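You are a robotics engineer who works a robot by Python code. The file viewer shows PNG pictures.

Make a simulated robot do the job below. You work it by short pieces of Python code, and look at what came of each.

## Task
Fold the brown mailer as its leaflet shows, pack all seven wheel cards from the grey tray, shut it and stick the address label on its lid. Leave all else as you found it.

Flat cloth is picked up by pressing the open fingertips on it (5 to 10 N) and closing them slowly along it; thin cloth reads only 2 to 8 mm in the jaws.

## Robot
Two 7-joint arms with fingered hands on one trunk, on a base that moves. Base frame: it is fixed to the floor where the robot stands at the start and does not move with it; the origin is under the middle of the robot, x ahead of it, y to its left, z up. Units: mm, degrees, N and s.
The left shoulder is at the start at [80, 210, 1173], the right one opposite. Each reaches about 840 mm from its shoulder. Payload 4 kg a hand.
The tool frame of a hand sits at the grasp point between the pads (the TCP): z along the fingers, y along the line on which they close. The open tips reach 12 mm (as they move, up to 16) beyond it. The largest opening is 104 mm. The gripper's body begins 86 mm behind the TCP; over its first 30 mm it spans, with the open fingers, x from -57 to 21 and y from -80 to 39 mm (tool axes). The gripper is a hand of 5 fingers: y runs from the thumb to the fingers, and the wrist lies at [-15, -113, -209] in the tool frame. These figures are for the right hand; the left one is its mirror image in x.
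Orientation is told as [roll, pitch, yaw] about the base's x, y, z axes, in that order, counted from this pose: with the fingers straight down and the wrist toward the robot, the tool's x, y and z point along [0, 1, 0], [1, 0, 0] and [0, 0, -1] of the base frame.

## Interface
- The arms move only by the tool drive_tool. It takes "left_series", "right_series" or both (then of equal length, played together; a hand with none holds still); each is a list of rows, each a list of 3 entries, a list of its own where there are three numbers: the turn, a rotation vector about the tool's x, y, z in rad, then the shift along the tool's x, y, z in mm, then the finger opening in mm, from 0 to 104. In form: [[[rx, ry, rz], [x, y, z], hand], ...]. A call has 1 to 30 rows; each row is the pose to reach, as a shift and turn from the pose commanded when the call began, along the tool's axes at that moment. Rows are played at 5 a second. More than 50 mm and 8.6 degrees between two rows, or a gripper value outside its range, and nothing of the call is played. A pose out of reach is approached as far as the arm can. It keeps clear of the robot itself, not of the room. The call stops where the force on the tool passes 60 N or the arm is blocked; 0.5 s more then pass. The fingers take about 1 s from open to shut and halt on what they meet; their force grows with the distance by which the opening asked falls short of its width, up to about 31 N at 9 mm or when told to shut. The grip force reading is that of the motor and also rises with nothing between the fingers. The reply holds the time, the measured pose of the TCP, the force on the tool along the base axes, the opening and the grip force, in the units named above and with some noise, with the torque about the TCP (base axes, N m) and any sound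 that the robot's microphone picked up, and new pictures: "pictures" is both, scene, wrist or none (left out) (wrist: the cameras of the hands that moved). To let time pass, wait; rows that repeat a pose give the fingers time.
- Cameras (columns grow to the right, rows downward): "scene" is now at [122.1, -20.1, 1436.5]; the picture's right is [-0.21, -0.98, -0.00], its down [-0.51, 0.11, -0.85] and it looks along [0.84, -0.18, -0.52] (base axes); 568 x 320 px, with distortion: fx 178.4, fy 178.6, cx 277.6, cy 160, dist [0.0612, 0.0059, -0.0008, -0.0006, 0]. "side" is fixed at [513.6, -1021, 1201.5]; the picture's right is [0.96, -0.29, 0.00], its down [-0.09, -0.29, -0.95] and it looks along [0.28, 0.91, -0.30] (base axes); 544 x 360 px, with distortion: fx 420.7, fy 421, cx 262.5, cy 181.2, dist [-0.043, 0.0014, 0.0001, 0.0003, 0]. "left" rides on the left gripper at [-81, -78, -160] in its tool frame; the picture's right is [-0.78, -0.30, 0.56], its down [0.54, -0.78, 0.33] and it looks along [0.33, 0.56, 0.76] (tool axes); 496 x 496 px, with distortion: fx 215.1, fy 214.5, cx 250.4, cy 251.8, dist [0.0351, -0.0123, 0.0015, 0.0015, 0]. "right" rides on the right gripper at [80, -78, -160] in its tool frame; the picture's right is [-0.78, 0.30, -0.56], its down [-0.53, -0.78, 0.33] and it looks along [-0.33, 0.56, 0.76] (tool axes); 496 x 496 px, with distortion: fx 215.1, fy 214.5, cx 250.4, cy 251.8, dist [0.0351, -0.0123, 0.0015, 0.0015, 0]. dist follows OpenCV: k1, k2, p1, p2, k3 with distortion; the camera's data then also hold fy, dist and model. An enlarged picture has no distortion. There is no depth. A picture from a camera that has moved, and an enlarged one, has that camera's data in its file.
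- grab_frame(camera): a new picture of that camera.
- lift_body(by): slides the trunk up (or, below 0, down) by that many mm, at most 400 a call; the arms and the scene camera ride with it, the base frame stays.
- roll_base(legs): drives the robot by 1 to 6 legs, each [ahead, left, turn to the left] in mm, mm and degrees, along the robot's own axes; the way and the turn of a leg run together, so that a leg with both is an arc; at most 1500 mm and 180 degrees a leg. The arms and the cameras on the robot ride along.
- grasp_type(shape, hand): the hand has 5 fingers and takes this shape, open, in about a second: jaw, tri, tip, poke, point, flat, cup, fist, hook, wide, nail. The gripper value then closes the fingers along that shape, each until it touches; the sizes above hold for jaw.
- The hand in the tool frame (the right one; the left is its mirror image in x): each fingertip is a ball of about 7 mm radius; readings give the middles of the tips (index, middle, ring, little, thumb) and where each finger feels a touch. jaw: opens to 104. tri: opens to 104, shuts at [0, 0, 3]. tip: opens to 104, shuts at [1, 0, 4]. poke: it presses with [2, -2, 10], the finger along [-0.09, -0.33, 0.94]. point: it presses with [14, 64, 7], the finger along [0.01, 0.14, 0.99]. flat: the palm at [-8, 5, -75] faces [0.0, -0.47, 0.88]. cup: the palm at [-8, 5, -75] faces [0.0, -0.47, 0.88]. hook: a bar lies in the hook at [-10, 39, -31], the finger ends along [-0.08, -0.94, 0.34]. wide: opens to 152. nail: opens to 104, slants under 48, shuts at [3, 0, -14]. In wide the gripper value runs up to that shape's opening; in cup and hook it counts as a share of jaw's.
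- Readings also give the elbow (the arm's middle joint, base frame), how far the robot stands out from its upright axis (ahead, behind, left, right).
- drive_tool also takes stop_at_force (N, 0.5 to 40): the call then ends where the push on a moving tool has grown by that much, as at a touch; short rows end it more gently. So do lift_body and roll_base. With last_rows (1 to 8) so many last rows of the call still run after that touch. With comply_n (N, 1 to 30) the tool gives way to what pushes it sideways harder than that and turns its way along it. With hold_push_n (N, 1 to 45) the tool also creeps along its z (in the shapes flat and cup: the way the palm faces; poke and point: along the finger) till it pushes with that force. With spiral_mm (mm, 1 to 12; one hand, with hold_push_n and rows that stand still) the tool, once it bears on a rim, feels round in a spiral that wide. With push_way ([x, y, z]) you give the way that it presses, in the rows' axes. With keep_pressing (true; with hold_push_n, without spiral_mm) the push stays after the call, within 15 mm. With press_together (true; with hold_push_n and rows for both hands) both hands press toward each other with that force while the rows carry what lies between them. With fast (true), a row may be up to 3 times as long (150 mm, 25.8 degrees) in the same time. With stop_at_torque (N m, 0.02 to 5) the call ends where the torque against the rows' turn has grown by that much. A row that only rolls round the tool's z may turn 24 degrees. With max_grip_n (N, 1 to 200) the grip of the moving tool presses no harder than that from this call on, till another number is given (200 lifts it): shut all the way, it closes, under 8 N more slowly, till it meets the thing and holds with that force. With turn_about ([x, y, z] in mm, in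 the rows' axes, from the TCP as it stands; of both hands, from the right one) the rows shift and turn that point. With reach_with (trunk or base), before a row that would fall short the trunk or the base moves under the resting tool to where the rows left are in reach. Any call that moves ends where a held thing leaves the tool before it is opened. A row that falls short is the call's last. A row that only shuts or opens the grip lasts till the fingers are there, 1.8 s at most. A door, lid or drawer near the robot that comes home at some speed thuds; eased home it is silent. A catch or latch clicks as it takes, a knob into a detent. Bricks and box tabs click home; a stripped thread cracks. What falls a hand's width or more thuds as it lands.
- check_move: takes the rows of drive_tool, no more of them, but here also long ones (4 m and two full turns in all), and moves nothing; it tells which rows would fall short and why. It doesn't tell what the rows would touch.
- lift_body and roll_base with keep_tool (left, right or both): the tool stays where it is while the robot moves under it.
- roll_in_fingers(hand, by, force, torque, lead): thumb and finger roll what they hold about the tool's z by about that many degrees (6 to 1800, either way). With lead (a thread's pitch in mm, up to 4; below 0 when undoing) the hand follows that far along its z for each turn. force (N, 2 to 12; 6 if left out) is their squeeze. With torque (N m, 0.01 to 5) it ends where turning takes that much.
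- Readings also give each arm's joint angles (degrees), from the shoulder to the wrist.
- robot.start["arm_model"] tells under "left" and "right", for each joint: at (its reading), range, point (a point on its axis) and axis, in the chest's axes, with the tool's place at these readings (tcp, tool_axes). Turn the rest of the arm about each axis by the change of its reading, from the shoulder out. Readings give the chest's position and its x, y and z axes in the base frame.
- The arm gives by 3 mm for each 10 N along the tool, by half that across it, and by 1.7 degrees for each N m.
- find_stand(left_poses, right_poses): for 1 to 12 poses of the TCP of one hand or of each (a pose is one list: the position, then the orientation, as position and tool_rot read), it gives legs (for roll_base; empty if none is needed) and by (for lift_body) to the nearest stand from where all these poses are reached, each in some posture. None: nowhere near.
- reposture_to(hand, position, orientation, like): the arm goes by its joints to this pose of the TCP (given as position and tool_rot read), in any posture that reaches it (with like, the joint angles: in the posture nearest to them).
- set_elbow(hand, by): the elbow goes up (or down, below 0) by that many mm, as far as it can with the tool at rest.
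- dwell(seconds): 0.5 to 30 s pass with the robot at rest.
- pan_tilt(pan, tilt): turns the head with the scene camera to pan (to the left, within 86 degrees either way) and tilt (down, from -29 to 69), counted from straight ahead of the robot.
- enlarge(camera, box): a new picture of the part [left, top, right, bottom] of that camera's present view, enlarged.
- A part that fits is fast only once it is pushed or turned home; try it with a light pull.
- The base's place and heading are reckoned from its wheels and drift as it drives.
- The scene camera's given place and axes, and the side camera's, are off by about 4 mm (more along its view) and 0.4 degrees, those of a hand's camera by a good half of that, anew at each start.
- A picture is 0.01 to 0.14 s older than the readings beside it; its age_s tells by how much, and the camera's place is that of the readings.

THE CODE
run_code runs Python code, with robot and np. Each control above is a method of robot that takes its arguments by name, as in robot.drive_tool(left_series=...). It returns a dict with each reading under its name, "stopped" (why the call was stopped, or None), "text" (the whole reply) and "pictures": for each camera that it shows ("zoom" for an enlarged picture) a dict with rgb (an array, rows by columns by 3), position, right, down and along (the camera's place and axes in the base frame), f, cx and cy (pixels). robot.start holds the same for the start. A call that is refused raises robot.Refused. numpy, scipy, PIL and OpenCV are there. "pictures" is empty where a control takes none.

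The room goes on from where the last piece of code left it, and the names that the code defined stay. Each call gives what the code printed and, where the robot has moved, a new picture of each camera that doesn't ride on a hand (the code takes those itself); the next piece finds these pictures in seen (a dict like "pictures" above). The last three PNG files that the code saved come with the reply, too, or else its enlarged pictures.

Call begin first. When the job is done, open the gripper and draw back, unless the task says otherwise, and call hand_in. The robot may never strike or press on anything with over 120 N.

Request:
begin()

```text
The code runs in /workdir/runs/start0.
time: 0.0
left_position: [488.3, 65.6, 946.1]
left_tool_rot: [0.0, 0.0, 0.0]
left_contact_force: [-0.1, -0.4, 0.1]
left_wrist_torque: [0.02, -0.03, 0.03]
left_gripper_width: 103.7
left_finger_force: 0.0
left_shape: jaw
left_fingertips: [[-5.3, 57.8, 2.0], [11.3, 58.5, 4.1], [27.7, 60.2, 0.4], [42.7, 57.2, -18.9], [-0.3, -58.9, 2.2]]
left_joint angles: [-18.5, 33.3, -6.6, 107.8, -11.7, -106.5, 18.3]
left_elbow: [220.4, 168.1, 911.8]
right_position: [379.5, -362.3, 937.9]
right_tool_rot: [0.0, 0.1, 0.0]
right_contact_force: [-0.2, -0.3, -0.1]
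right_wrist_torque: [-0.03, 0.03, 0.02]
right_gripper_width: 103.7
right_finger_force: 0.0
right_shape: jaw
right_fingertips: [[5.8, 57.7, 3.6], [-11.2, 59.2, 4.1], [-27.0, 59.0, 0.2], [-43.5, 57.2, -19.3], [0.5, -59.2, 2.2]]
right_joint angles: [36.9, 22.6, 6.2, 123.3, 24.4, -115.1, -26.6]
right_elbow: [162.3, -264.1, 888.4]
trunk travel left (down, up): [-548.0, 292.0]
robot x, y, heading: [-1.0, 0.3, -0.0]
stands out: [565.0, 270.0, 291.0, 426.0]
chest position: [2.5, -1.4, 1172.4]
chest axes: [[1.0, 0.0, -0.0021], [0.0, 1.0, 0.0008], [0.0021, -0.0008, 1.0]]
head pan, tilt: [-12.0, 31.2]
at 0 s; pictures: scene, side
```

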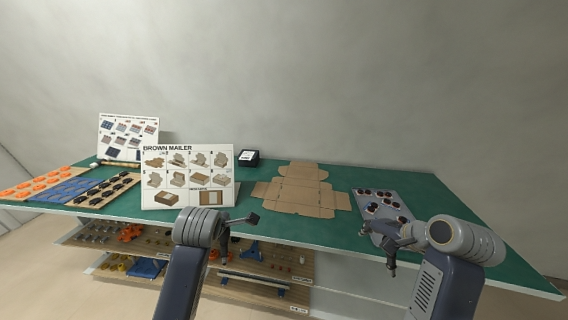

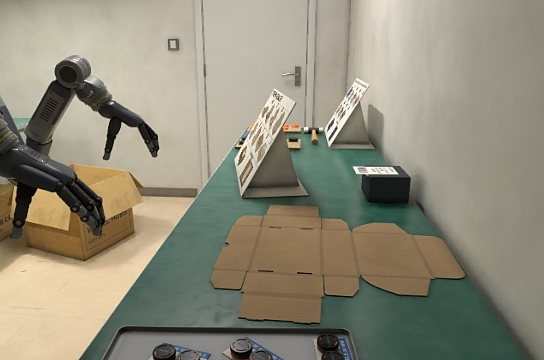

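```python
import numpy as np, time
from PIL import Image
print(robot.start.keys())
print(robot.start['arm_model'])
r=robot.enlarge(camera='scene',box=[135,138,240,212])
z=r['pictures']['zoom']; print(z['rgb'].shape, {k:v for k,v in z.items() if k!='rgb'})
Image.fromarray(z['rgb']).save('leaf.png')
r=robot.enlarge(camera='scene',box=[230,140,430,250])
z=r['pictures']['zoom']; print(z['rgb'].shape)
Image.fromarray(z['rgb']).save('work.png')
print(r['text'])
```

```text
dict_keys(['stopped', 'text', 'time', 'left_position', 'left_tool_rot', 'left_contact_force', 'left_wrist_torque', 'left_gripper_width', 'left_finger_force', 'left_shape', 'left_fingertips', 'left_joint angles', 'left_elbow', 'right_position', 'right_tool_rot', 'right_contact_force', 'right_wrist_torque', 'right_gripper_width', 'right_finger_force', 'right_shape', 'right_fingertips', 'right_joint angles', 'right_elbow', 'trunk travel left (down, up)', 'robot x, y, heading', 'stands out', 'chest position', 'chest axes', 'head pan, tilt', 'pictures', 'arm_model'])
{'left': {'at': [-18.46, 33.34, -6.63, 107.79, -11.68, -106.48, 18.31], 'range': [[-107.0, 107.0], [-66.0, 124.0], [-147.0, 147.0], [2.0, 147.0], [-164.0, 164.0], [-115.0, 115.0], [-172.0, 172.0]], 'point': [[77.4, 211.0, 70.1], [77.5, 210.9, 0.1], [124.6, 195.2, -75.0], [219.4, 165.9, -261.1], [258.1, 142.7, -174.0], [371.1, 81.3, -15.7], [413.4, 81.3, -71.4]], 'axis': [[-0.0021, 0.0008, 1.0], [-0.3166, -0.9485, 0.0001], [-0.5231, 0.1747, 0.8342], [-0.4058, -0.9117, -0.0636], [-0.5539, 0.3007, -0.7764], [-0.2503, -0.9495, -0.1891], [-0.6043, 0.0006, 0.7967]], 'slides': [False, False, False, False, False, False, False], 'tcp': [485.2, 66.2, -224.5], 'tool_axes': [[0.0, 1.0, -0.0007], [1.0, 0.0, 0.0032], [0.0032, -0.0007, -1.0]]}, 'right': {'at': [36.95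, 22.61, 6.16, 123.26, 24.44, -115.06, -26.65], 'range': [[-107.0, 107.0], [-66.0, 124.0], [-147.0, 147.0], [2.0, 147.0], [-164.0, 164.0], [-115.0, 115.0], [-172.0, 172.0]], 'point': [[77.4, -209.0, 70.4], [77.5, -209.1, 0.4], [105.3, -230.0, -82.6], [156.9, -265.9, -284.0], [181.8, -294.0, -193.3], [261.1, -376.7, -24.6], [303.4, -376.8, -80.4]], 'axis': [[0.0021, -0.0008, -1.0], [-0.6011, -0.7992, -0.0007], [0.3092, -0.2318, -0.9223], [-0.6767, -0.735, -0.0421], [0.3891, -0.4056, 0.8271], [-0.3575, -0.8939, -0.2702], [0.6043, -0.0008, -0.7968]], 'slides': [False, False, False, False, False, False, False], 'tcp': [375.3, -361.9, -233.5], 'tool_axes': [[0.0002, 1.0, -0.0009], [1.0, -0.0002, 0.0031], [0.0031, -0.0009, -1.0]]}}
(319, 568, 3) {'position': array([ 122.1,  -20.1, 1436.5]), 'right': array([-2.084e-01, -9.780e-01, -3.000e-04]), 'down': array([-0.5078,  0.1085, -0.8546]), 'along': array([ 0.8359, -0.1779, -0.5193]), 'f': 774.9, 'cx': 662.7, 'cy': 94.9, 'age_s': 0.044}
(319, 568, 3)
2.94 times; it has an f, cx and cy of its own
at 0 s; pictures: leaf.png, work.png
```

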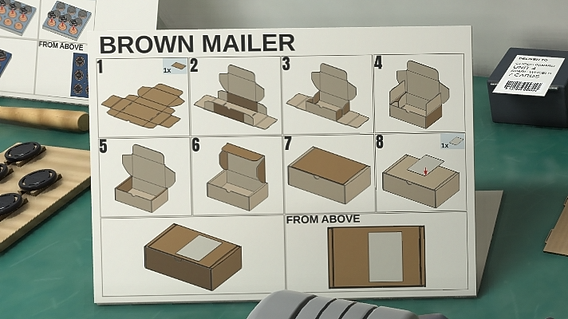

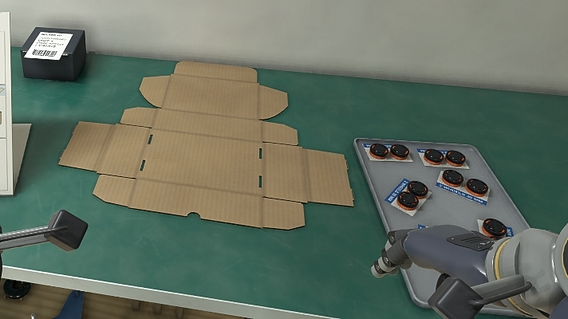

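```python
def zoom(cam,box,name=None,up=1):
    r=robot.enlarge(camera=cam,box=[int(b) for b in box])
    z=r['pictures']['zoom']
    if name:
        im=Image.fromarray(z['rgb'])
        if up!=1: im=im.resize((int(im.width*up),int(im.height*up)),Image.LANCZOS)
        im.save(name)
    return z
zoom('scene',[140,148,190,176],'a.png',2)
zoom('scene',[186,148,236,176],'b.png',2)
zoom('scene',[140,165,190,193],'c.png',2)
```

```text
at 0 s; pictures: a.png, b.png, c.png
```

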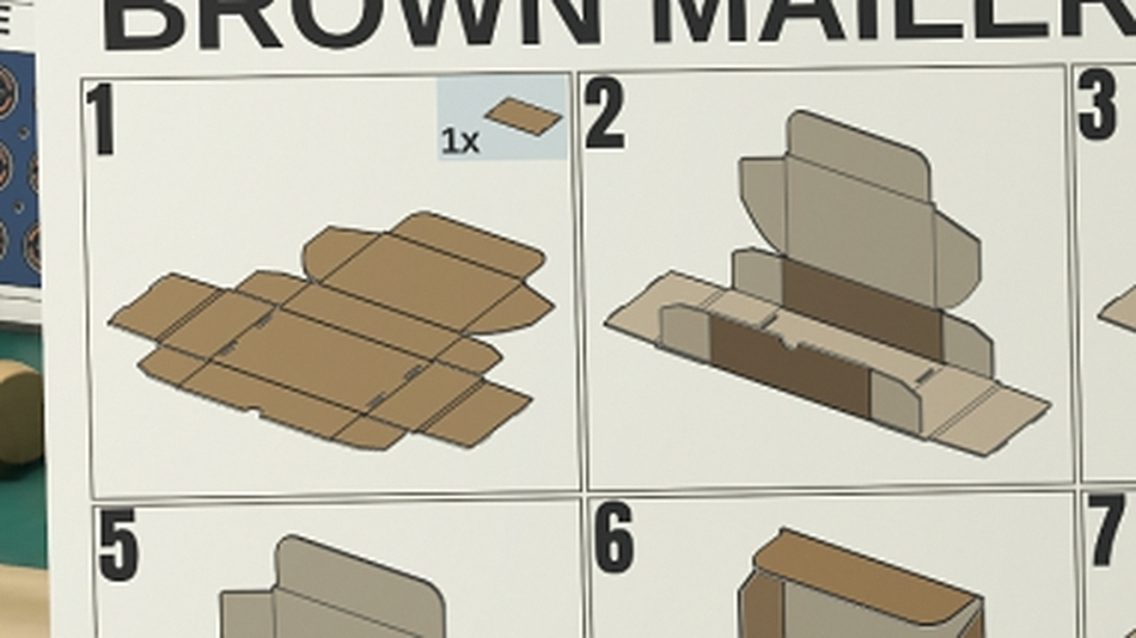

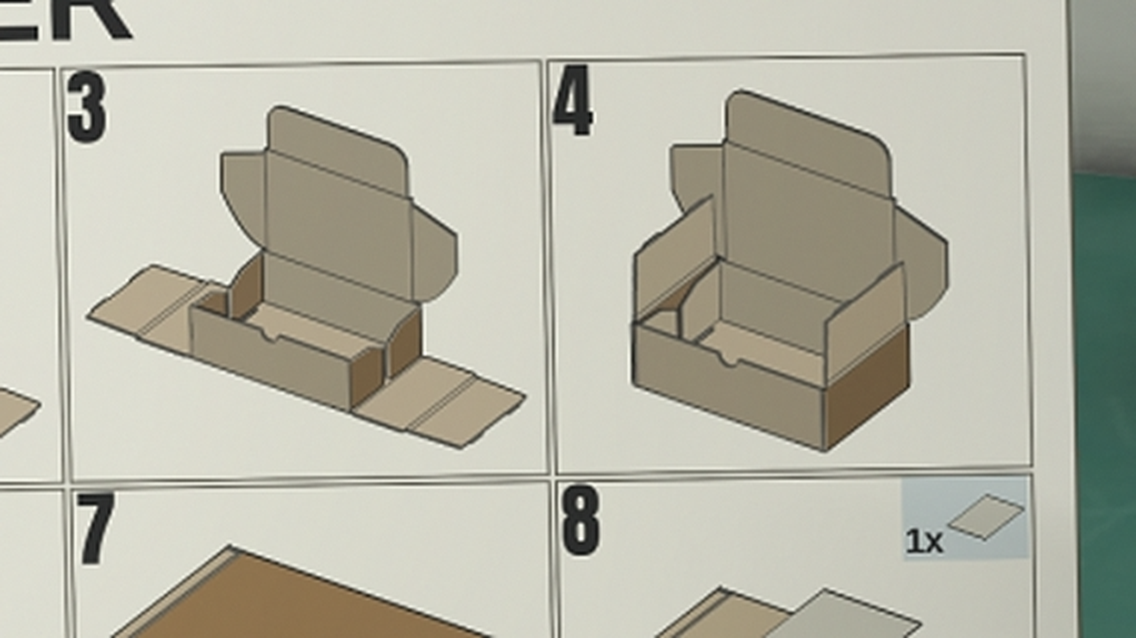

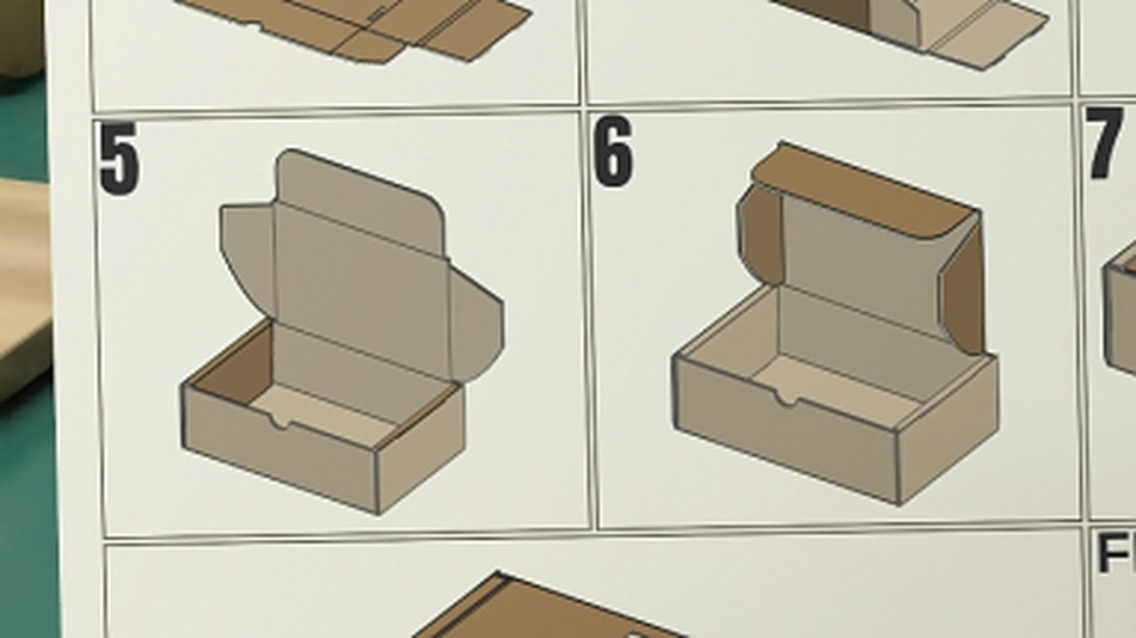

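```python
zoom('scene',[186,165,236,193],'a.png',2)
zoom('scene',[150,184,234,212],'b.png',2)
zoom('scene',[228,140,268,172],'c.png',2)
```

```text
at 0 s; pictures: a.png, b.png, c.png
```

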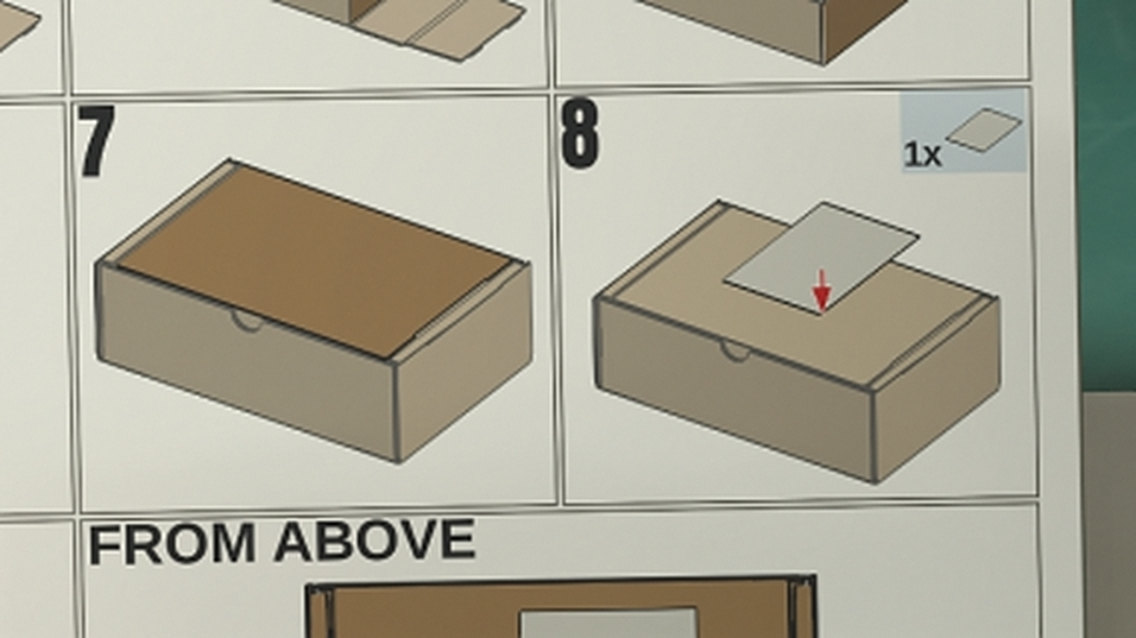

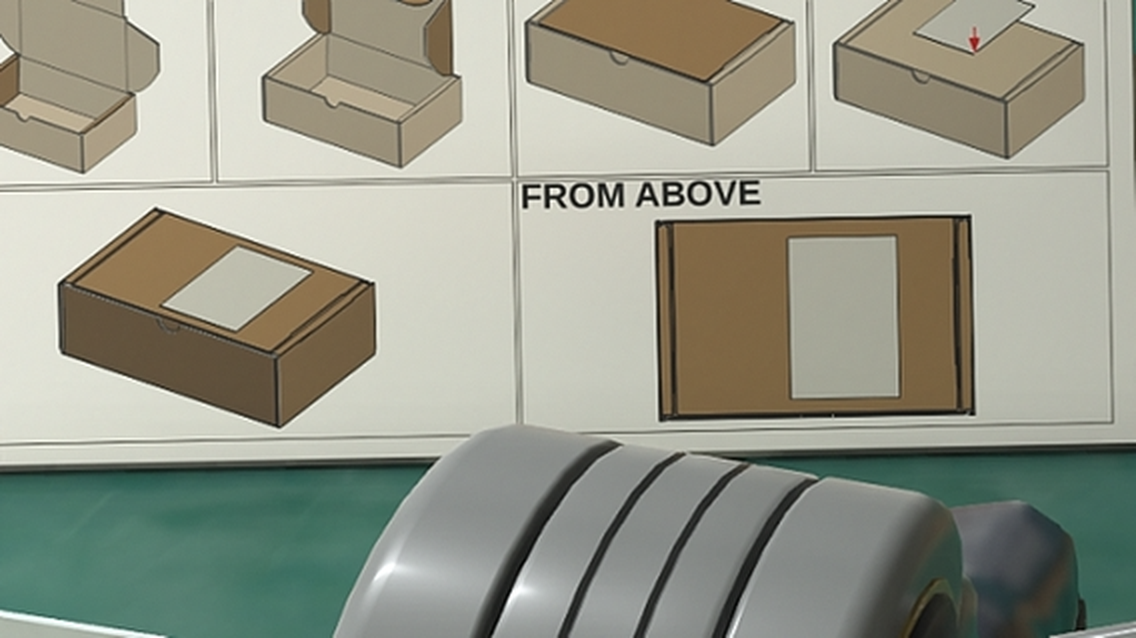

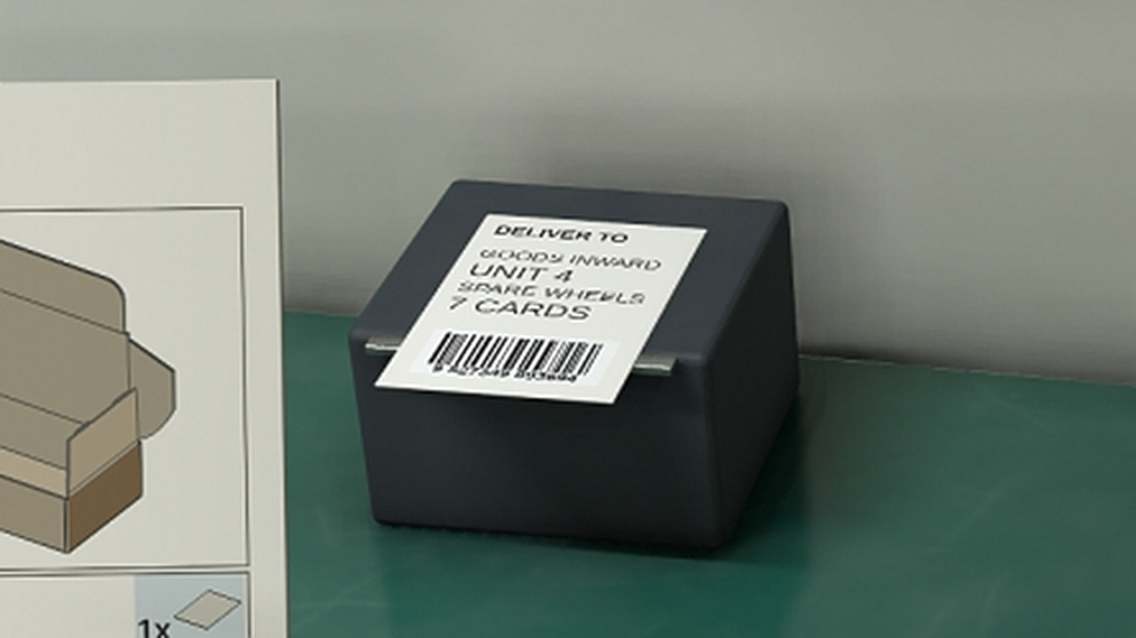

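```python
zs=zoom('scene',[243,152,363,224],'a.png',2)
zd=zoom('side',[200,190,480,340],'b.png',2)
zt=zoom('scene',[340,180,440,256],'c.png',2)
for z in (zs,zd,zt): print(z['rgb'].shape,{k:v for k,v in z.items() if k!='rgb'})
print({k:v for k,v in robot.start['pictures']['scene'].items() if k!='rgb'})
```

```text
(319, 568, 3) {'position': array([ 122.1,  -20.1, 1436.5]), 'right': array([-2.084e-01, -9.780e-01, -3.000e-04]), 'down': array([-0.5078,  0.1085, -0.8546]), 'along': array([ 0.8359, -0.1779, -0.5193]), 'f': 797.4, 'cx': 172.5, 'cy': 35.6, 'age_s': 0.044}
(358, 544, 3) {'position': array([  513.6, -1021. ,  1201.5]), 'right': array([ 0.9576, -0.2881,  0.    ]), 'down': array([-0.0858, -0.2851, -0.9547]), 'along': array([ 0.275 ,  0.9142, -0.2977]), 'f': 805.0, 'cx': 120.4, 'cy': 16.1, 'age_s': 0.088}
(319, 568, 3) {'position': array([ 122.1,  -20.1, 1436.5]), 'right': array([-2.084e-01, -9.780e-01, -3.000e-04]), 'down': array([-0.5078,  0.1085, -0.8546]), 'along': array([ 0.8359, -0.1779, -0.5193]), 'f': 763.0, 'cx': -177.8, 'cy': -81.9, 'age_s': 0.044}
{'position': array([ 122.1,  -20.1, 1436.5]), 'right': array([-2.084e-01, -9.780e-01, -3.000e-04]), 'down': array([-0.5078,  0.1085, -0.8546]), 'along': array([ 0.8359, -0.1779, -0.5193]), 'f': 178.4, 'cx': 277.6, 'cy': 160.0, 'fy': 178.6, 'dist': array([ 0.0612,  0.0059, -0.0008, -0.0006,  0.    ]), 'model': 'radial', 'age_s': 0.044}
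at 0 s; pictures: a.png, b.png, c.png
```

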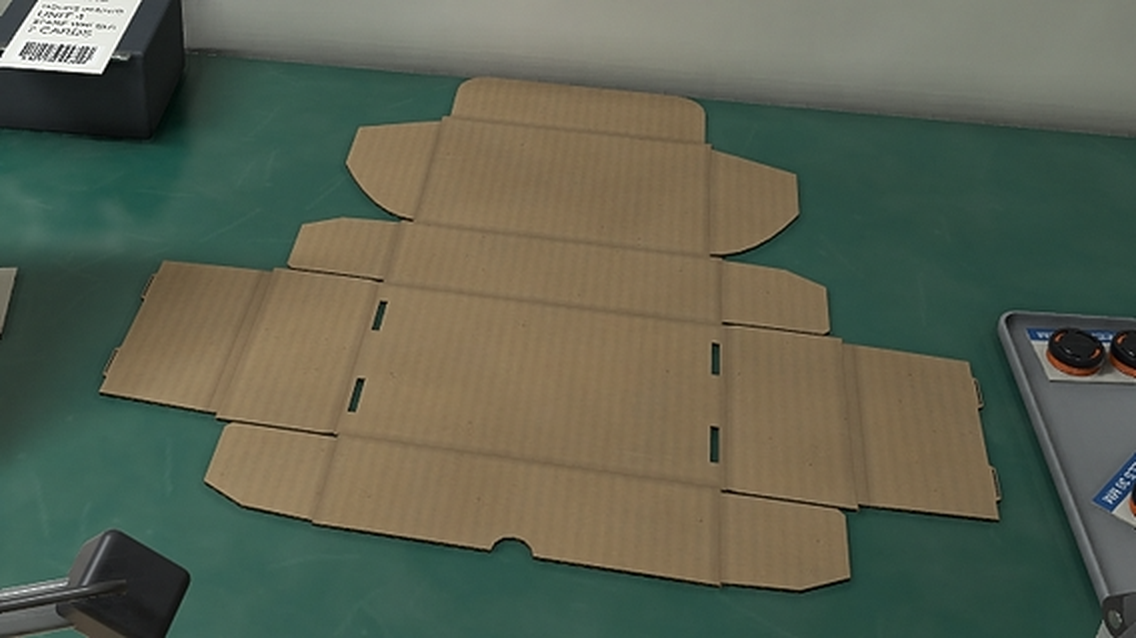

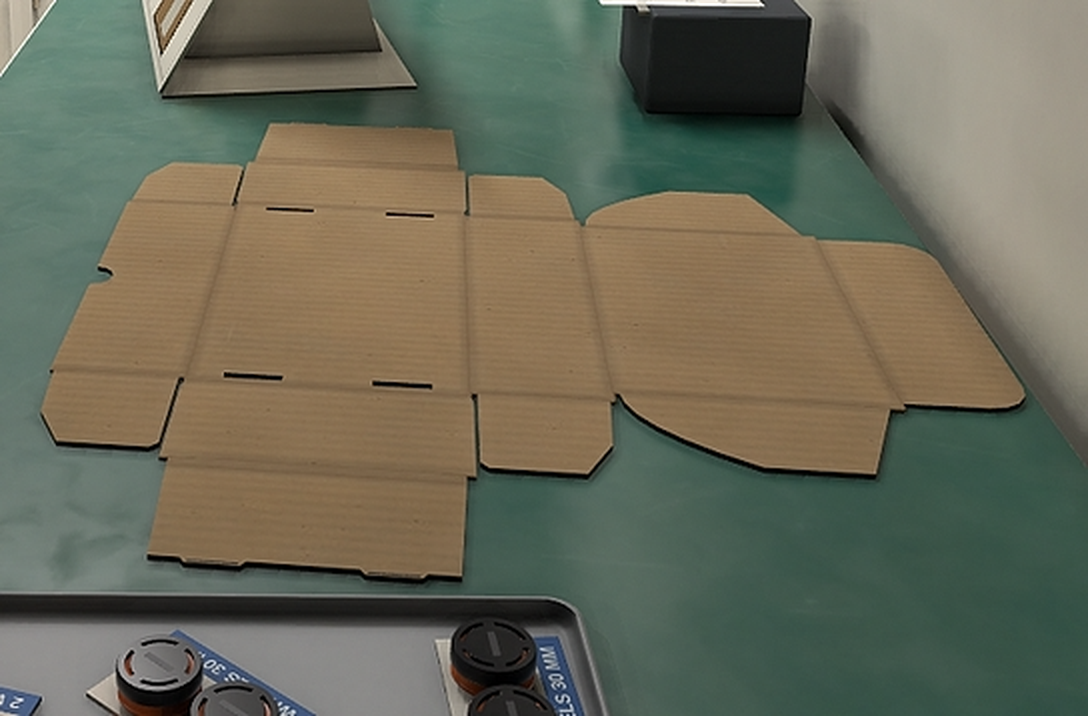

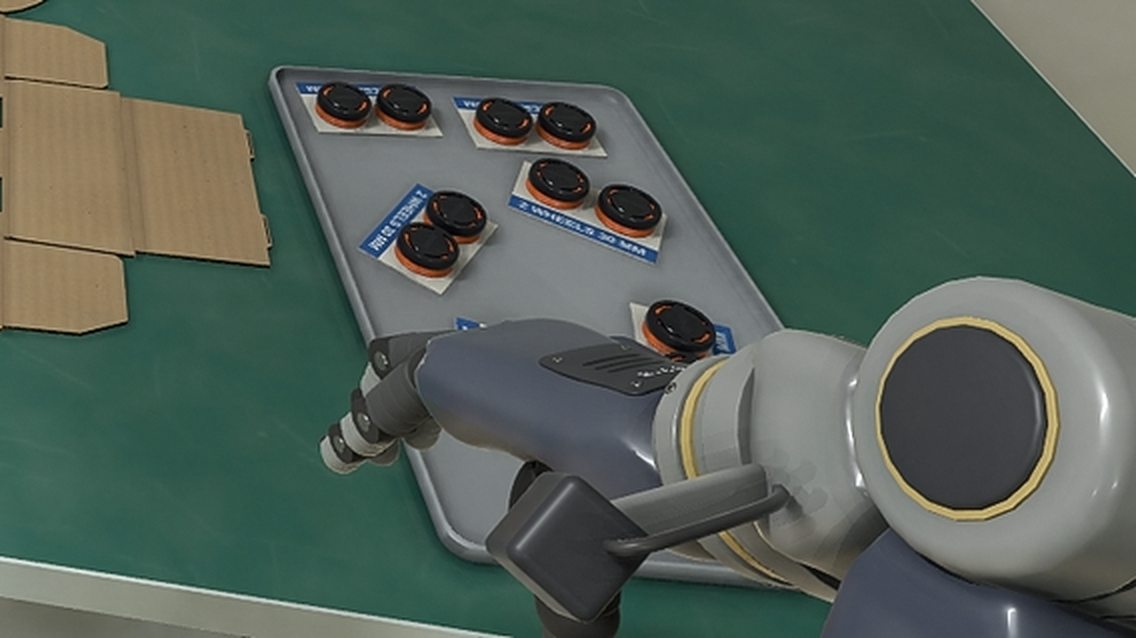

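```python
import cv2
from scipy.spatial.transform import Rotation as Rot
np.set_printoptions(precision=1,suppress=True,linewidth=160)
def ray(c,u,v,up=1):
    if up!=1: u=(u+0.5)/up-0.5; v=(v+0.5)/up-0.5
    if 'dist' in c and c['dist'] is not None:
        K=np.array([[c['f'],0,c['cx']],[0,c.get('fy',c['f']),c['cy']],[0,0,1.]])
        p=cv2.undistortPoints(np.array([[[u,v]]],float),K,np.array(c['dist'],float))[0,0]
        x,y=p
    else:
        x=(u-c['cx'])/c['f']; y=(v-c['cy'])/c['f']
    d=x*np.array(c['right'])+y*np.array(c['down'])+np.array(c['along'])
    return np.array(c['position'],float),d/np.linalg.norm(d)
def tri(rays):
    A=np.zeros((3,3));b=np.zeros(3)
    for o,d in rays:
        M=np.eye(3)-np.outer(d,d);A+=M;b+=M@o
    p=np.linalg.solve(A,b)
    e=[np.linalg.norm(np.cross(p-o,d)) for o,d in rays]
    return p,np.array(e)
def onz(c,u,v,z,up=1):
    o,d=ray(c,u,v,up); return o+d*(z-o[2])/d[2]
def proj(c,P,up=1):
    P=np.atleast_2d(np.array(P,float))-np.array(c['position'])
    q=np.stack([P@np.array(c['right']),P@np.array(c['down']),P@np.array(c['along'])],1)
    if 'dist' in c and c['dist'] is not None:
        K=np.array([[c['f'],0,c['cx']],[0,c.get('fy',c['f']),c['cy']],[0,0,1.]])
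        uv=cv2.projectPoints(q,np.zeros(3),np.zeros(3),K,np.array(c['dist'],float))[0][:,0]
    else:
        uv=np.stack([q[:,0]/q[:,2]*c['f']+c['cx'],q[:,1]/q[:,2]*c['f']+c['cy']],1)
    return (uv+0.5)*up-0.5
pairs={'Lflap near':((100,392),(270,124)),'Lflap far':((164,261),(453,130)),'Rflap near':((998,518),(148,553)),'Rflap far':((968,362),(462,574)),
'base NL':((337,434),(236,205)),'base FL':((384,281),(467,213)),'base NR':((722,490),(182,378)),'base FR':((722,323),(476,394)),
'front L':((312,521),(134,200)),'front R':((720,583),(51,370)),'backtop L':((413,219),(584,223)),'backtop R':((712,255),(618,395)),
'lid L':((443,117),(815,237)),'lid R':((712,145),(904,406)),'lidear R':((797,174),(878,473)),'lidear L':((358,127),(748,195))}
for k,(a,b) in pairs.items():
    p,e=tri([ray(zs,*a,2),ray(zd,*b,2)]); print(k,p,e)
```

```text
Lflap near [830.5 -24.8 804.8] [5.4 5.4]
Lflap far [945.6 -74.9 805. ] [6.3 6.3]
Rflap near [ 634.4 -476.8  805.1] [4.6 4.6]
Rflap far [ 749.1 -527.2  805.1] [5.5 5.5]
base NL [ 768.4 -151.4  804.7] [5.1 5.1]
base FL [ 895.5 -208.2  805.8] [6.4 6.4]
base NR [ 683.6 -344.1  804.5] [4.6 4.6]
base FR [ 813.4 -400.5  804.2] [5.6 5.6]
front L [ 709.9 -125.5  804.1] [5.7 5.7]
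front R [ 624.3 -317.3  804.6] [4.1 4.1]
backtop L [ 955.3 -242.2  805.9] [6.6 6.6]
backtop R [ 877.5 -421.6  804.5] [5.7 5.7]
lid L [1076.  -295.6  803.8] [7. 7.]
lid R [ 997.4 -472.9  805.7] [7. 7.]
lidear R [ 950.6 -515.8  805.4] [6.4 6.4]
lidear L [1074.2 -231.2  804.5] [6.6 6.6]
at 0 s; pictures: none, as the robot has not moved
```

```python
def ortho(c,x0,x1,y0,y1,z,s=1.0,T=None):
    # picture with x up, y left ; s px per mm ; T: function mapping local to base
    xs=np.arange(x1,x0,-1/s); ys=np.arange(y1,y0,-1/s)
    X,Y=np.meshgrid(xs,ys,indexing='ij')
    P=np.stack([X.ravel(),Y.ravel(),np.full(X.size,z,float)],1)
    if T is not None: P=T(P)
    uv=proj(c,P).reshape(X.shape+(2,)).astype(np.float32)
    front=((P-np.array(c['position']))@np.array(c['along'])).reshape(X.shape)>10
    im=cv2.remap(c['rgb'],uv[...,0],uv[...,1],cv2.INTER_CUBIC)
    im[~front]=0
    return im
def grid(im,x1,y1,s,step=100):
    im=im.copy()
    H,W=im.shape[:2]
    for x in np.arange(np.floor(x1/step)*step,x1-H/s,-step):
        v=int(round((x1-x)*s)); cv2.line(im,(0,v),(W,v),(255,255,0),1) ; cv2.putText(im,'%d'%x,(2,v-2),0,0.4,(255,255,255),1)
    for y in np.arange(np.floor(y1/step)*step,y1-W/s,-step):
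        u=int(round((y1-y)*s)); cv2.line(im,(u,0),(u,H),(255,255,0),1) ; cv2.putText(im,'%d'%y,(u+2,12),0,0.4,(255,255,255),1)
    return im
zw=zoom('scene',[100,100,500,320])
im=ortho(zw,100,1500,-1200,700,803,0.6)
Image.fromarray(grid(im,1500,700,0.6)).save('a.png')
sc=robot.start['pictures']['scene']
for p in [(20,203),(150,220),(300,243),(450,274),(560,296),(440,173),(300,162),(160,152)]:
    print(p,onz(sc,*p,803))
```

```text
(20, 203) [1017.7  973.3  803. ]
(150, 220) [770.5 402.4 803. ]
(300, 243) [ 523.2 -193.5  803. ]
(450, 274) [ 336.4 -632.   803. ]
(560, 296) [ 252.  -862.5  803. ]
(440, 173) [  799.3 -1135.    803. ]
(300, 162) [1085.2 -378.7  803. ]
(160, 152) [1425.   564.4  803. ]
at 0 s; pictures: a.png
```

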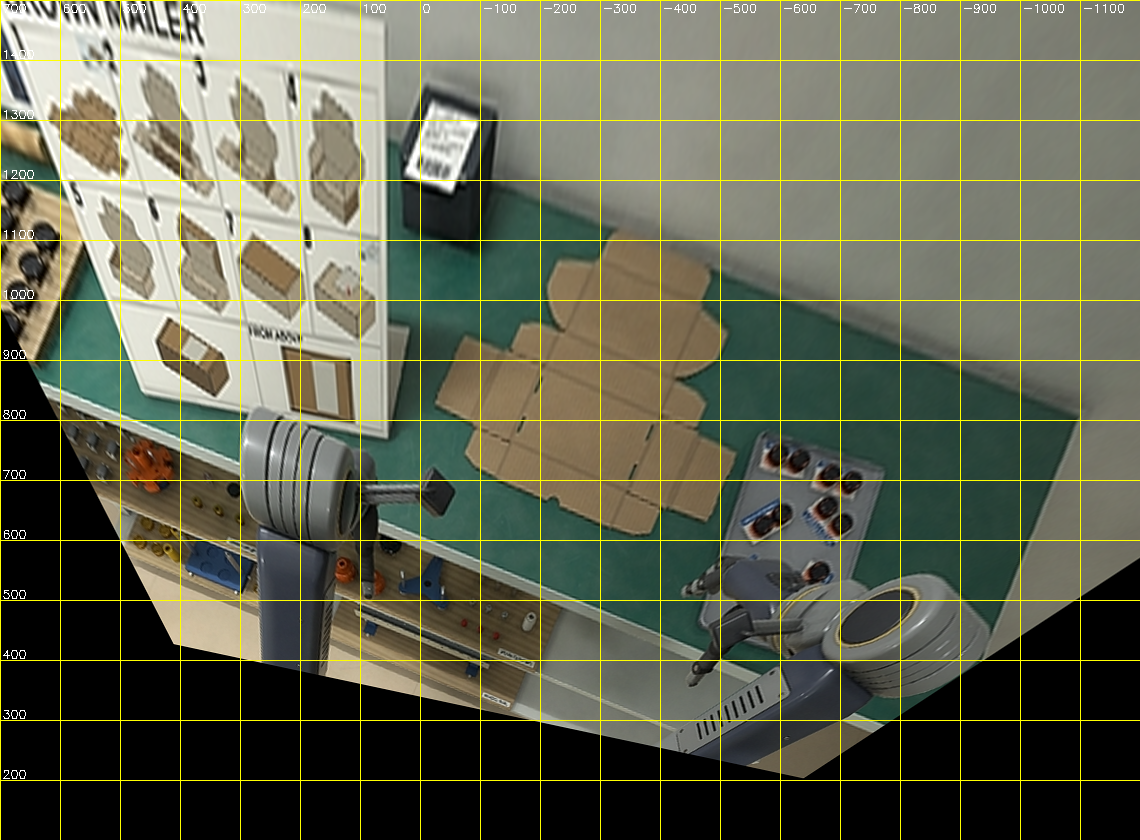

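```python
R0=np.array([[0,1,0],[1,0,0],[0,0,-1.]]).T
S=dict(robot.start)
def upd(r):
    global S
    for k,v in r.items():
        if k not in ('pictures',): S[k]=v
    return r
def RfromRPY(rpy): return Rot.from_euler('xyz',rpy,degrees=True).as_matrix()@R0
def RPYfromR(R): return Rot.from_matrix(R@R0.T).as_euler('xyz',degrees=True)
r=upd(robot.roll_base(legs=[[0,0,-23],[120,50,0]]))
print(r['text'])
r=upd(robot.pan_tilt(pan=0,tilt=62))
Image.fromarray(r['pictures']['scene']['rgb']).resize((1136,640),Image.LANCZOS).save('a.png')
print(r['pictures']['scene']['position'])
```

```text
time: 3.1
left_position: [603.1, -129.7, 946.1]
left_tool_rot: [0.1, 0.1, -22.9]
left_contact_force: [-0.4, -0.2, 0.9]
left_wrist_torque: [0.01, 0.03, 0.02]
left_gripper_width: 103.7
left_finger_force: 0.1
left_shape: jaw
left_fingertips: [[-5.3, 57.8, 2.0], [11.3, 58.5, 4.1], [27.7, 60.2, 0.4], [42.7, 57.2, -18.9], [-0.3, -58.9, 2.2]]
left_joint angles: [-18.4, 33.4, -6.6, 107.7, -11.7, -106.5, 18.3]
left_elbow: [397.7, 64.9, 907.1]
right_position: [336.6, -482.7, 938.2]
right_tool_rot: [0.0, 0.1, -22.8]
right_contact_force: [-0.3, 0.0, -0.5]
right_wrist_torque: [-0.01, -0.04, -0.01]
right_gripper_width: 103.7
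right_finger_force: 0.0
right_shape: jaw
right_fingertips: [[5.8, 57.7, 3.6], [-11.2, 59.2, 4.1], [-27.0, 59.0, 0.2], [-43.5, 57.2, -19.3], [0.5, -59.2, 2.2]]
right_joint angles: [37.0, 22.8, 6.2, 123.2, 24.5, -115.2, -26.6]
right_elbow: [171.6, -309.8, 887.5]
trunk travel left (down, up): [-548.0, 292.0]
robot x, y, heading: [127.7, 0.5, -22.8]
stands out: [565.0, 270.0, 291.0, 426.0]
chest position: [129.6, -2.3, 1172.5]
chest axes: [[0.9215, -0.3885, -0.0019], [0.3885, 0.9215, 0.0008], [0.0014, -0.0015, 1.0]]
head pan, tilt: [-12.0, 31.2]
[ 218.3  -38.9 1393.6]
at 5 s; pictures: scene, side, a.png
```

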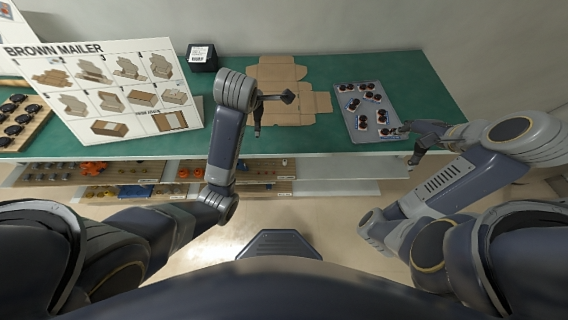

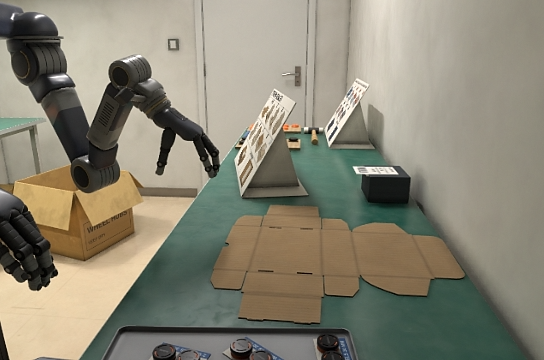

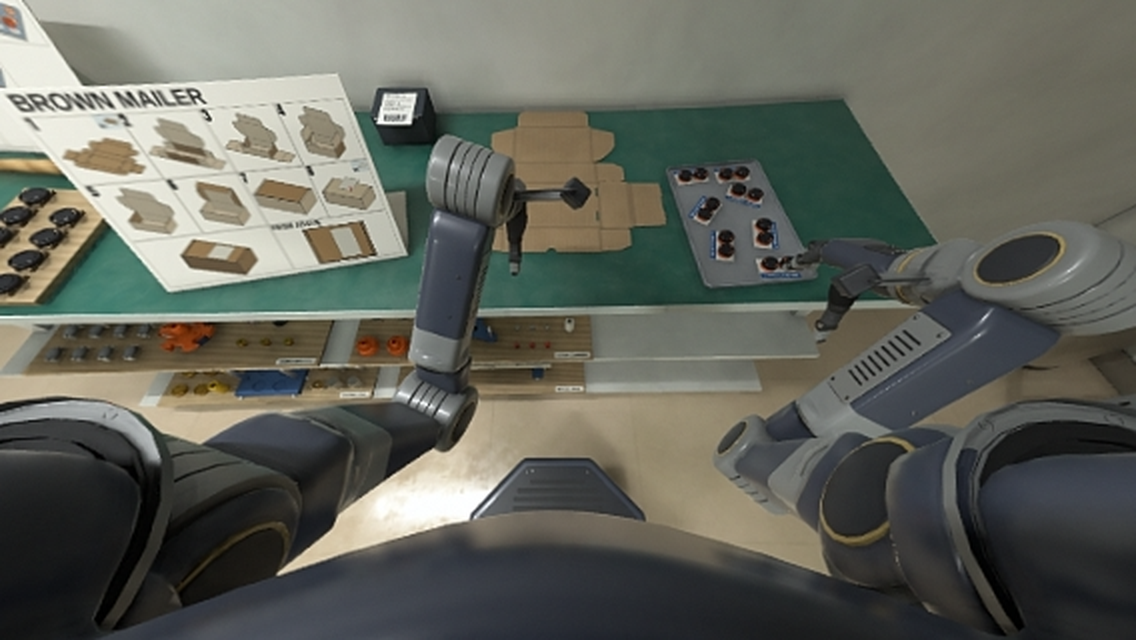

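```python
TH=np.radians(-22.8)
RT=Rot.from_euler('z',TH).as_matrix()   # table->base
def t2b(P): return np.asarray(P,float)@RT.T
def b2t(P): return np.asarray(P,float)@RT
def Rt(roll=0,pitch=0,yaw=0): return RfromRPY([roll,pitch,yaw])   # orientation in table frame
def pose(h):
    return b2t(S[h+'_position']), RT.T@RfromRPY(S[h+'_tool_rot'])
def force(h): return b2t(S[h+'_contact_force'])
CMD={}
OPEN={'left':104,'right':104}
def sync(h):
    p,R=pose(h); f=force(h)
    if np.linalg.norm(f)>1.5:
        ft=R.T@f; p=p-R@(ft*np.array([0.15,0.15,0.3]))
    CMD[h]=(p,R)
sync('left');sync('right')
def st(hs=('left','right')):
    for h in hs:
        p,R=pose(h)
        print(h[0].upper(),'p',p,'rpy',RPYfromR(R),'F',force(h),'w',S[h+'_gripper_width'],'gf',S[h+'_finger_force'],S[h+'_shape'],'q',np.array(S[h+'_joint angles']).round().astype(int),'elb',b2t(S[h+'_elbow']).round())
def interp(a,b,step=30,astep=7.0,n=None):
    (p0,Ra),(p1,Rb)=a,b
    rv=Rot.from_matrix(Ra.T@Rb).as_rotvec()
    if n is None: n=int(max(1,np.ceil(np.linalg.norm(p1-p0)/step),np.ceil(np.degrees(np.linalg.norm(rv))/astep)))
    return [(p0+(p1-p0)*i/n,Ra@Rot.from_rotvec(rv*i/n).as_matrix()) for i in range(1,n+1)]
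def rows_of(h,poses,opens=None):
    p0,Ra=CMD[h]; out=[]
    for i,(p,R) in enumerate(poses):
        o=OPEN[h] if opens is None else (opens[i] if hasattr(opens,'__len__') else opens)
        out.append([[float(x) for x in Rot.from_matrix(Ra.T@R).as_rotvec()],[float(x) for x in Ra.T@(np.asarray(p,float)-p0)],float(o)])
    return out
KNOWN=set(robot.start.keys())
LAST=None
def extra(r):
    for k,v in r.items():
        if k not in KNOWN and k not in ('pictures',): print('   ',k,':',v)
def play(paths,opens={},verbose=True,**kw):
    # paths: {hand:[(p,R),...]} in table frame
    global LAST
    n=max(len(v) for v in paths.values())
    paths={h:list(v)+[v[-1]]*(n-len(v)) for h,v in paths.items()}
    ops={}
    for h in paths:
        o=opens.get(h,OPEN[h])
        o=list(o) if hasattr(o,'__len__') else [o]*n
        ops[h]=o+[o[-1]]*(n-len(o))
    for i in range(0,n,30):
        a={h+'_series':rows_of(h,paths[h][i:i+30],ops[h][i:i+30]) for h in paths}
        r=upd(robot.drive_tool(**a,**kw)); LAST=r
        if verbose: extra(r)
        for h in paths:
            OPEN[h]=ops[h][i:i+30][-1]
            tgt=paths[h][i:i+30][-1]
            sync(h)
            dp=np.linalg.norm(CMD[h][0]-tgt[0]); da=np.degrees(Rot.from_matrix(CMD[h][1].T@tgt[1]).magnitude())
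            if r['stopped'] is None and not any(k in kw for k in('hold_push_n','comply_n')):
                if dp<2.0 and da<2.0:
                    if np.linalg.norm(force(h))>1.5: CMD[h]=(np.array(tgt[0],float),tgt[1])
                elif verbose: print('  !',h,'off target by %.1f mm %.1f deg'%(dp,da))
        if r['stopped']:
            if verbose: print('  STOP:',r['stopped'])
            break
    return r
def tgt(h,p=None,R=None,d=None):
    p0,Ra=CMD[h]
    p=p0.copy() if p is None else np.array([p0[i] if p[i] is None else p[i] for i in range(3)],float)
    if d is not None: p=p+np.array(d,float)
    return (p,Ra if R is None else R)
def mv(h,p=None,R=None,d=None,o=None,step=30,astep=7,n=None,**kw):
    path=interp(CMD[h],tgt(h,p,R,d),step,astep,n)
    return play({h:path},{} if o is None else {h:o},**kw)
def mv2(L,Rr,step=30,astep=7,opens={},**kw):
    n=max(len(interp(CMD['left'],L,step,astep)),len(interp(CMD['right'],Rr,step,astep)))
    return play({'left':interp(CMD['left'],L,n=n),'right':interp(CMD['right'],Rr,n=n)},opens,**kw)
def chk(h,poses):
    r=robot.check_move(**{h+'_series':rows_of(h,poses)})
    return r['text']
def shape(h,s):
    r=upd(robot.grasp_type(shape=s,hand=h)); OPEN[h]=104 if s!='wide' else 152; sync(h); extra(r); return r
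# arm model
AM=robot.start['arm_model']
def fk(h,q,chest=None):
    m=AM[h]; R=np.eye(3); t=np.zeros(3); pts=[]; axs=[]
    for i in range(7):
        a=np.array(m['axis'][i]); a=a/np.linalg.norm(a); p=np.array(m['point'][i])
        pts.append(R@p+t); axs.append(R@a)
        Ri=Rot.from_rotvec(a*np.radians(q[i]-m['at'][i])).as_matrix()
        t=R@(p-Ri@p)+t; R=R@Ri
    tcp=R@np.array(m['tcp'])+t; Rtool=R@np.array(m['tool_axes']).T
    if chest is None: chest=(b2t(S['chest position']),RT.T@np.array(S['chest axes']).T)
    c,Rc=chest
    return Rc@tcp+c,Rc@Rtool,np.array(pts)@Rc.T+c,np.array(axs)@Rc.T
for h in('left','right'):
    p,R,pts,_=fk(h,S[h+'_joint angles']); print(p,RPYfromR(R)); print(pts)
st()
print(chk('right',[(np.array([600,-330,1000.]),Rt(0,-20,0))]))
```

```text
[605.7 114.5 947. ] [ 0. -0.  0.]
[[ 198.3  258.9 1242.6]
 [ 198.2  258.9 1172.6]
 [ 245.2  243.2 1097.4]
 [ 339.8  214.   911.2]
 [ 378.8  190.7  998.2]
 [ 492.2  129.2 1156.2]
 [ 534.3  129.3 1100.3]]
[ 494.5 -314.5  938. ] [ 0.1  0.  -0.2]
[[ 197.8 -161.1 1242.6]
 [ 197.8 -161.1 1172.6]
 [ 225.5 -182.1 1089.5]
 [ 276.8 -218.1  888.1]
 [ 301.8 -246.4  978.8]
 [ 381.1 -329.4 1147.3]
 [ 423.2 -329.5 1091.3]]
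L p [606.5 114.1 945.8] rpy [ 0.1  0.1 -0.1] F [0.3 0.2 0. ] w 103.7 gf 0.0 jaw q [ -18   33   -7  108  -12 -106   18] elb [341. 214. 907.]
R p [ 497.6 -314.6  937.9] rpy [-0.   0.1 -0. ] F [-0.   0.5  0.1] w 103.7 gf 0.1 jaw q [  37   23    6  123   24 -115  -27] elb [ 278. -219.  888.]
every row is in reach
right fingertips at the last pose, as now bent (base frame): [[478.0, -551.0, 1017.0], [473.0, -567.0, 1017.0], [465.0, -582.0, 1020.0], [451.0, -593.0, 1038.0], [374.0, -514.0, 978.0]]
at 5 s; pictures: scene, side
```

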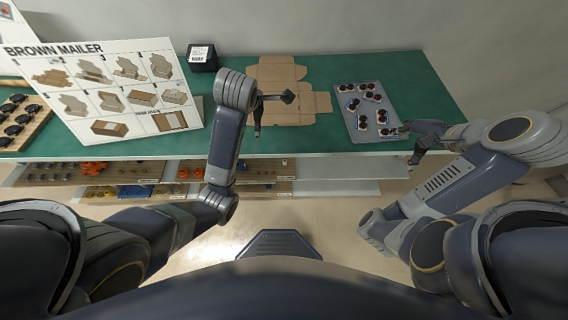

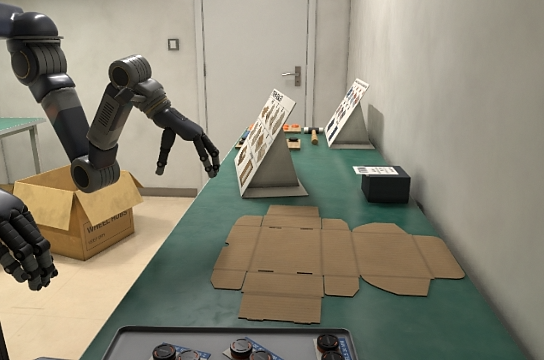

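```python
mv2((np.array([560,200,1000.]),Rt(0,-10,0)),(np.array([560,-250,1000.]),Rt(0,-10,0)))
r=upd(robot.roll_base(legs=[[90,0,0]])); sync('left');sync('right'); extra(r); print(r['stopped'],S['robot x, y, heading'])
mv('right',[760,-300,960],Rt(0,0,0))
st()
def zoomat(cam,P,half,name=None,up=2,c=None):
    # enlarge round a table-frame point; half = half width in mm
    if c is None: c=robot.grab_frame(camera=cam)['pictures'][cam]
    Pb=t2b(P); uv=proj(c,Pb)[0]; dist=(Pb-c['position'])@c['along']
    H,W=c['rgb'].shape[:2]
    hw=half*c['f']/dist; hh=hw*H/W
    hw=min(hw,W/2-1); hh=min(hh,H/2-1)
    u=np.clip(uv[0],hw,W-hw); v=np.clip(uv[1],hh,H-hh)
    return zoom(cam,[u-hw,v-hh,u+hw,v+hh],name,up)
def sheet(ims,name,cols=2):
    h=max(i.shape[0] for i in ims); w=max(i.shape[1] for i in ims)
    rows=(len(ims)+cols-1)//cols
    out=np.zeros((rows*h,cols*w,3),np.uint8)
    for k,i in enumerate(ims):
        out[(k//cols)*h:(k//cols)*h+i.shape[0],(k%cols)*w:(k%cols)*w+i.shape[1]]=i
    Image.fromarray(out).save(name)
def lab(im,t):
    im=im.copy(); cv2.putText(im,t,(5,20),0,0.6,(255,255,0),2); return im
ims=[]
for s,o in [('jaw',104),('jaw',0),('nail',104),('nail',45),('nail',20),('nail',0)]:
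    if S['right_shape']!=s: shape('right',s)
    mv('right',o=o,n=1)
    print(s,o,S['right_gripper_width'],S['right_fingertips'])
    ims.append(lab(zoomat('side',pose('right')[0]+[-20,0,50],150)['rgb'],'%s %d'%(s,o)))
sheet(ims,'a.png')
```

```text
left joints allow a turn about the tool's z of : [240.0, -180.0]
    right joints allow a turn about the tool's z of : [230.0, -180.0]
None [211.7, -36.2, -22.9]
    right joints allow a turn about the tool's z of : [150.0, -110.0]
  ! right off target by 2.6 mm 0.2 deg
L p [ 648.6  200.4 1000.2] rpy [-0.1 -9.8 -0.2] F [-0.6 -0.   0. ] w 103.7 gf 0.0 jaw q [  -9   29   -3  130   -8 -113    6] elb [411. 240. 898.]
R p [ 761.5 -301.7  961.2] rpy [0.  0.2 0.1] F [-0.4  0.6  0.3] w 103.8 gf 0.0 jaw q [  25   44   -2   91   15 -100  -16] elb [ 464. -242.  945.]
    left_mean force : [-0.04, 0.1, -0.21]
    right_mean force : [-0.07, -0.01, 0.14]
    right joints allow a turn about the tool's z of : [150.0, -110.0]
jaw 104 103.8 [[5.8, 57.7, 3.6], [-11.2, 59.2, 4.1], [-27.0, 59.0, 0.2], [-43.5, 57.2, -19.3], [0.5, -59.2, 2.2]]
    left_mean force : [0.03, 0.05, -0.06]
    right_mean force : [-0.04, 0.1, -0.06]
    right joints allow a turn about the tool's z of : [150.0, -110.0]
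jaw 0 0.3 [[5.8, 2.4, 3.9], [-10.8, 1.8, 2.8], [-27.1, 4.4, -0.4], [-42.9, 4.8, -12.3], [-0.9, -7.2, 2.9]]
    left_mean force : [-0.06, 0.29, 0.08]
    right_mean force : [-0.09, 0.04, 0.14]
    right joints allow a turn about the tool's z of : [150.0, -110.0]
nail 104 96.1 [[-0.1, 57.2, 2.0], [-9.1, -4.5, -47.4], [-24.5, -7.5, -55.0], [-35.8, -8.4, -61.0], [0.0, -59.6, 1.5]]
    left_mean force : [-0.07, 0.02, 0.12]
    right_mean force : [-0.1, -0.26, 0.11]
    right joints allow a turn about the tool's z of : [150.0, -110.0]
nail 45 43.1 [[0.9, 28.5, -13.9], [-9.1, -4.5, -47.4], [-25.6, -7.3, -56.7], [-37.7, -8.0, -62.0], [1.5, -30.1, -14.2]]
    left_mean force : [-0.03, -0.16, 0.01]
    right_mean force : [0.06, -0.14, -0.16]
    right joints allow a turn about the tool's z of : [150.0, -110.0]
nail 20 19.6 [[2.5, 16.8, -13.5], [-9.1, -4.5, -47.4], [-25.0, -7.0, -55.2], [-35.9, -8.2, -61.8], [3.5, -17.1, -14.7]]
    left_mean force : [0.31, 0.15, -0.06]
    right_mean force : [0.15, -0.06, -0.2]
    right joints allow a turn about the tool's z of : [150.0, -110.0]
nail 0 0.3 [[3.9, 5.5, -13.0], [-9.1, -4.5, -47.4], [-25.0, -7.0, -55.2], [-35.9, -8.2, -61.8], [3.4, -6.5, -13.9]]
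at 22 s; pictures: scene, side, a.png
```

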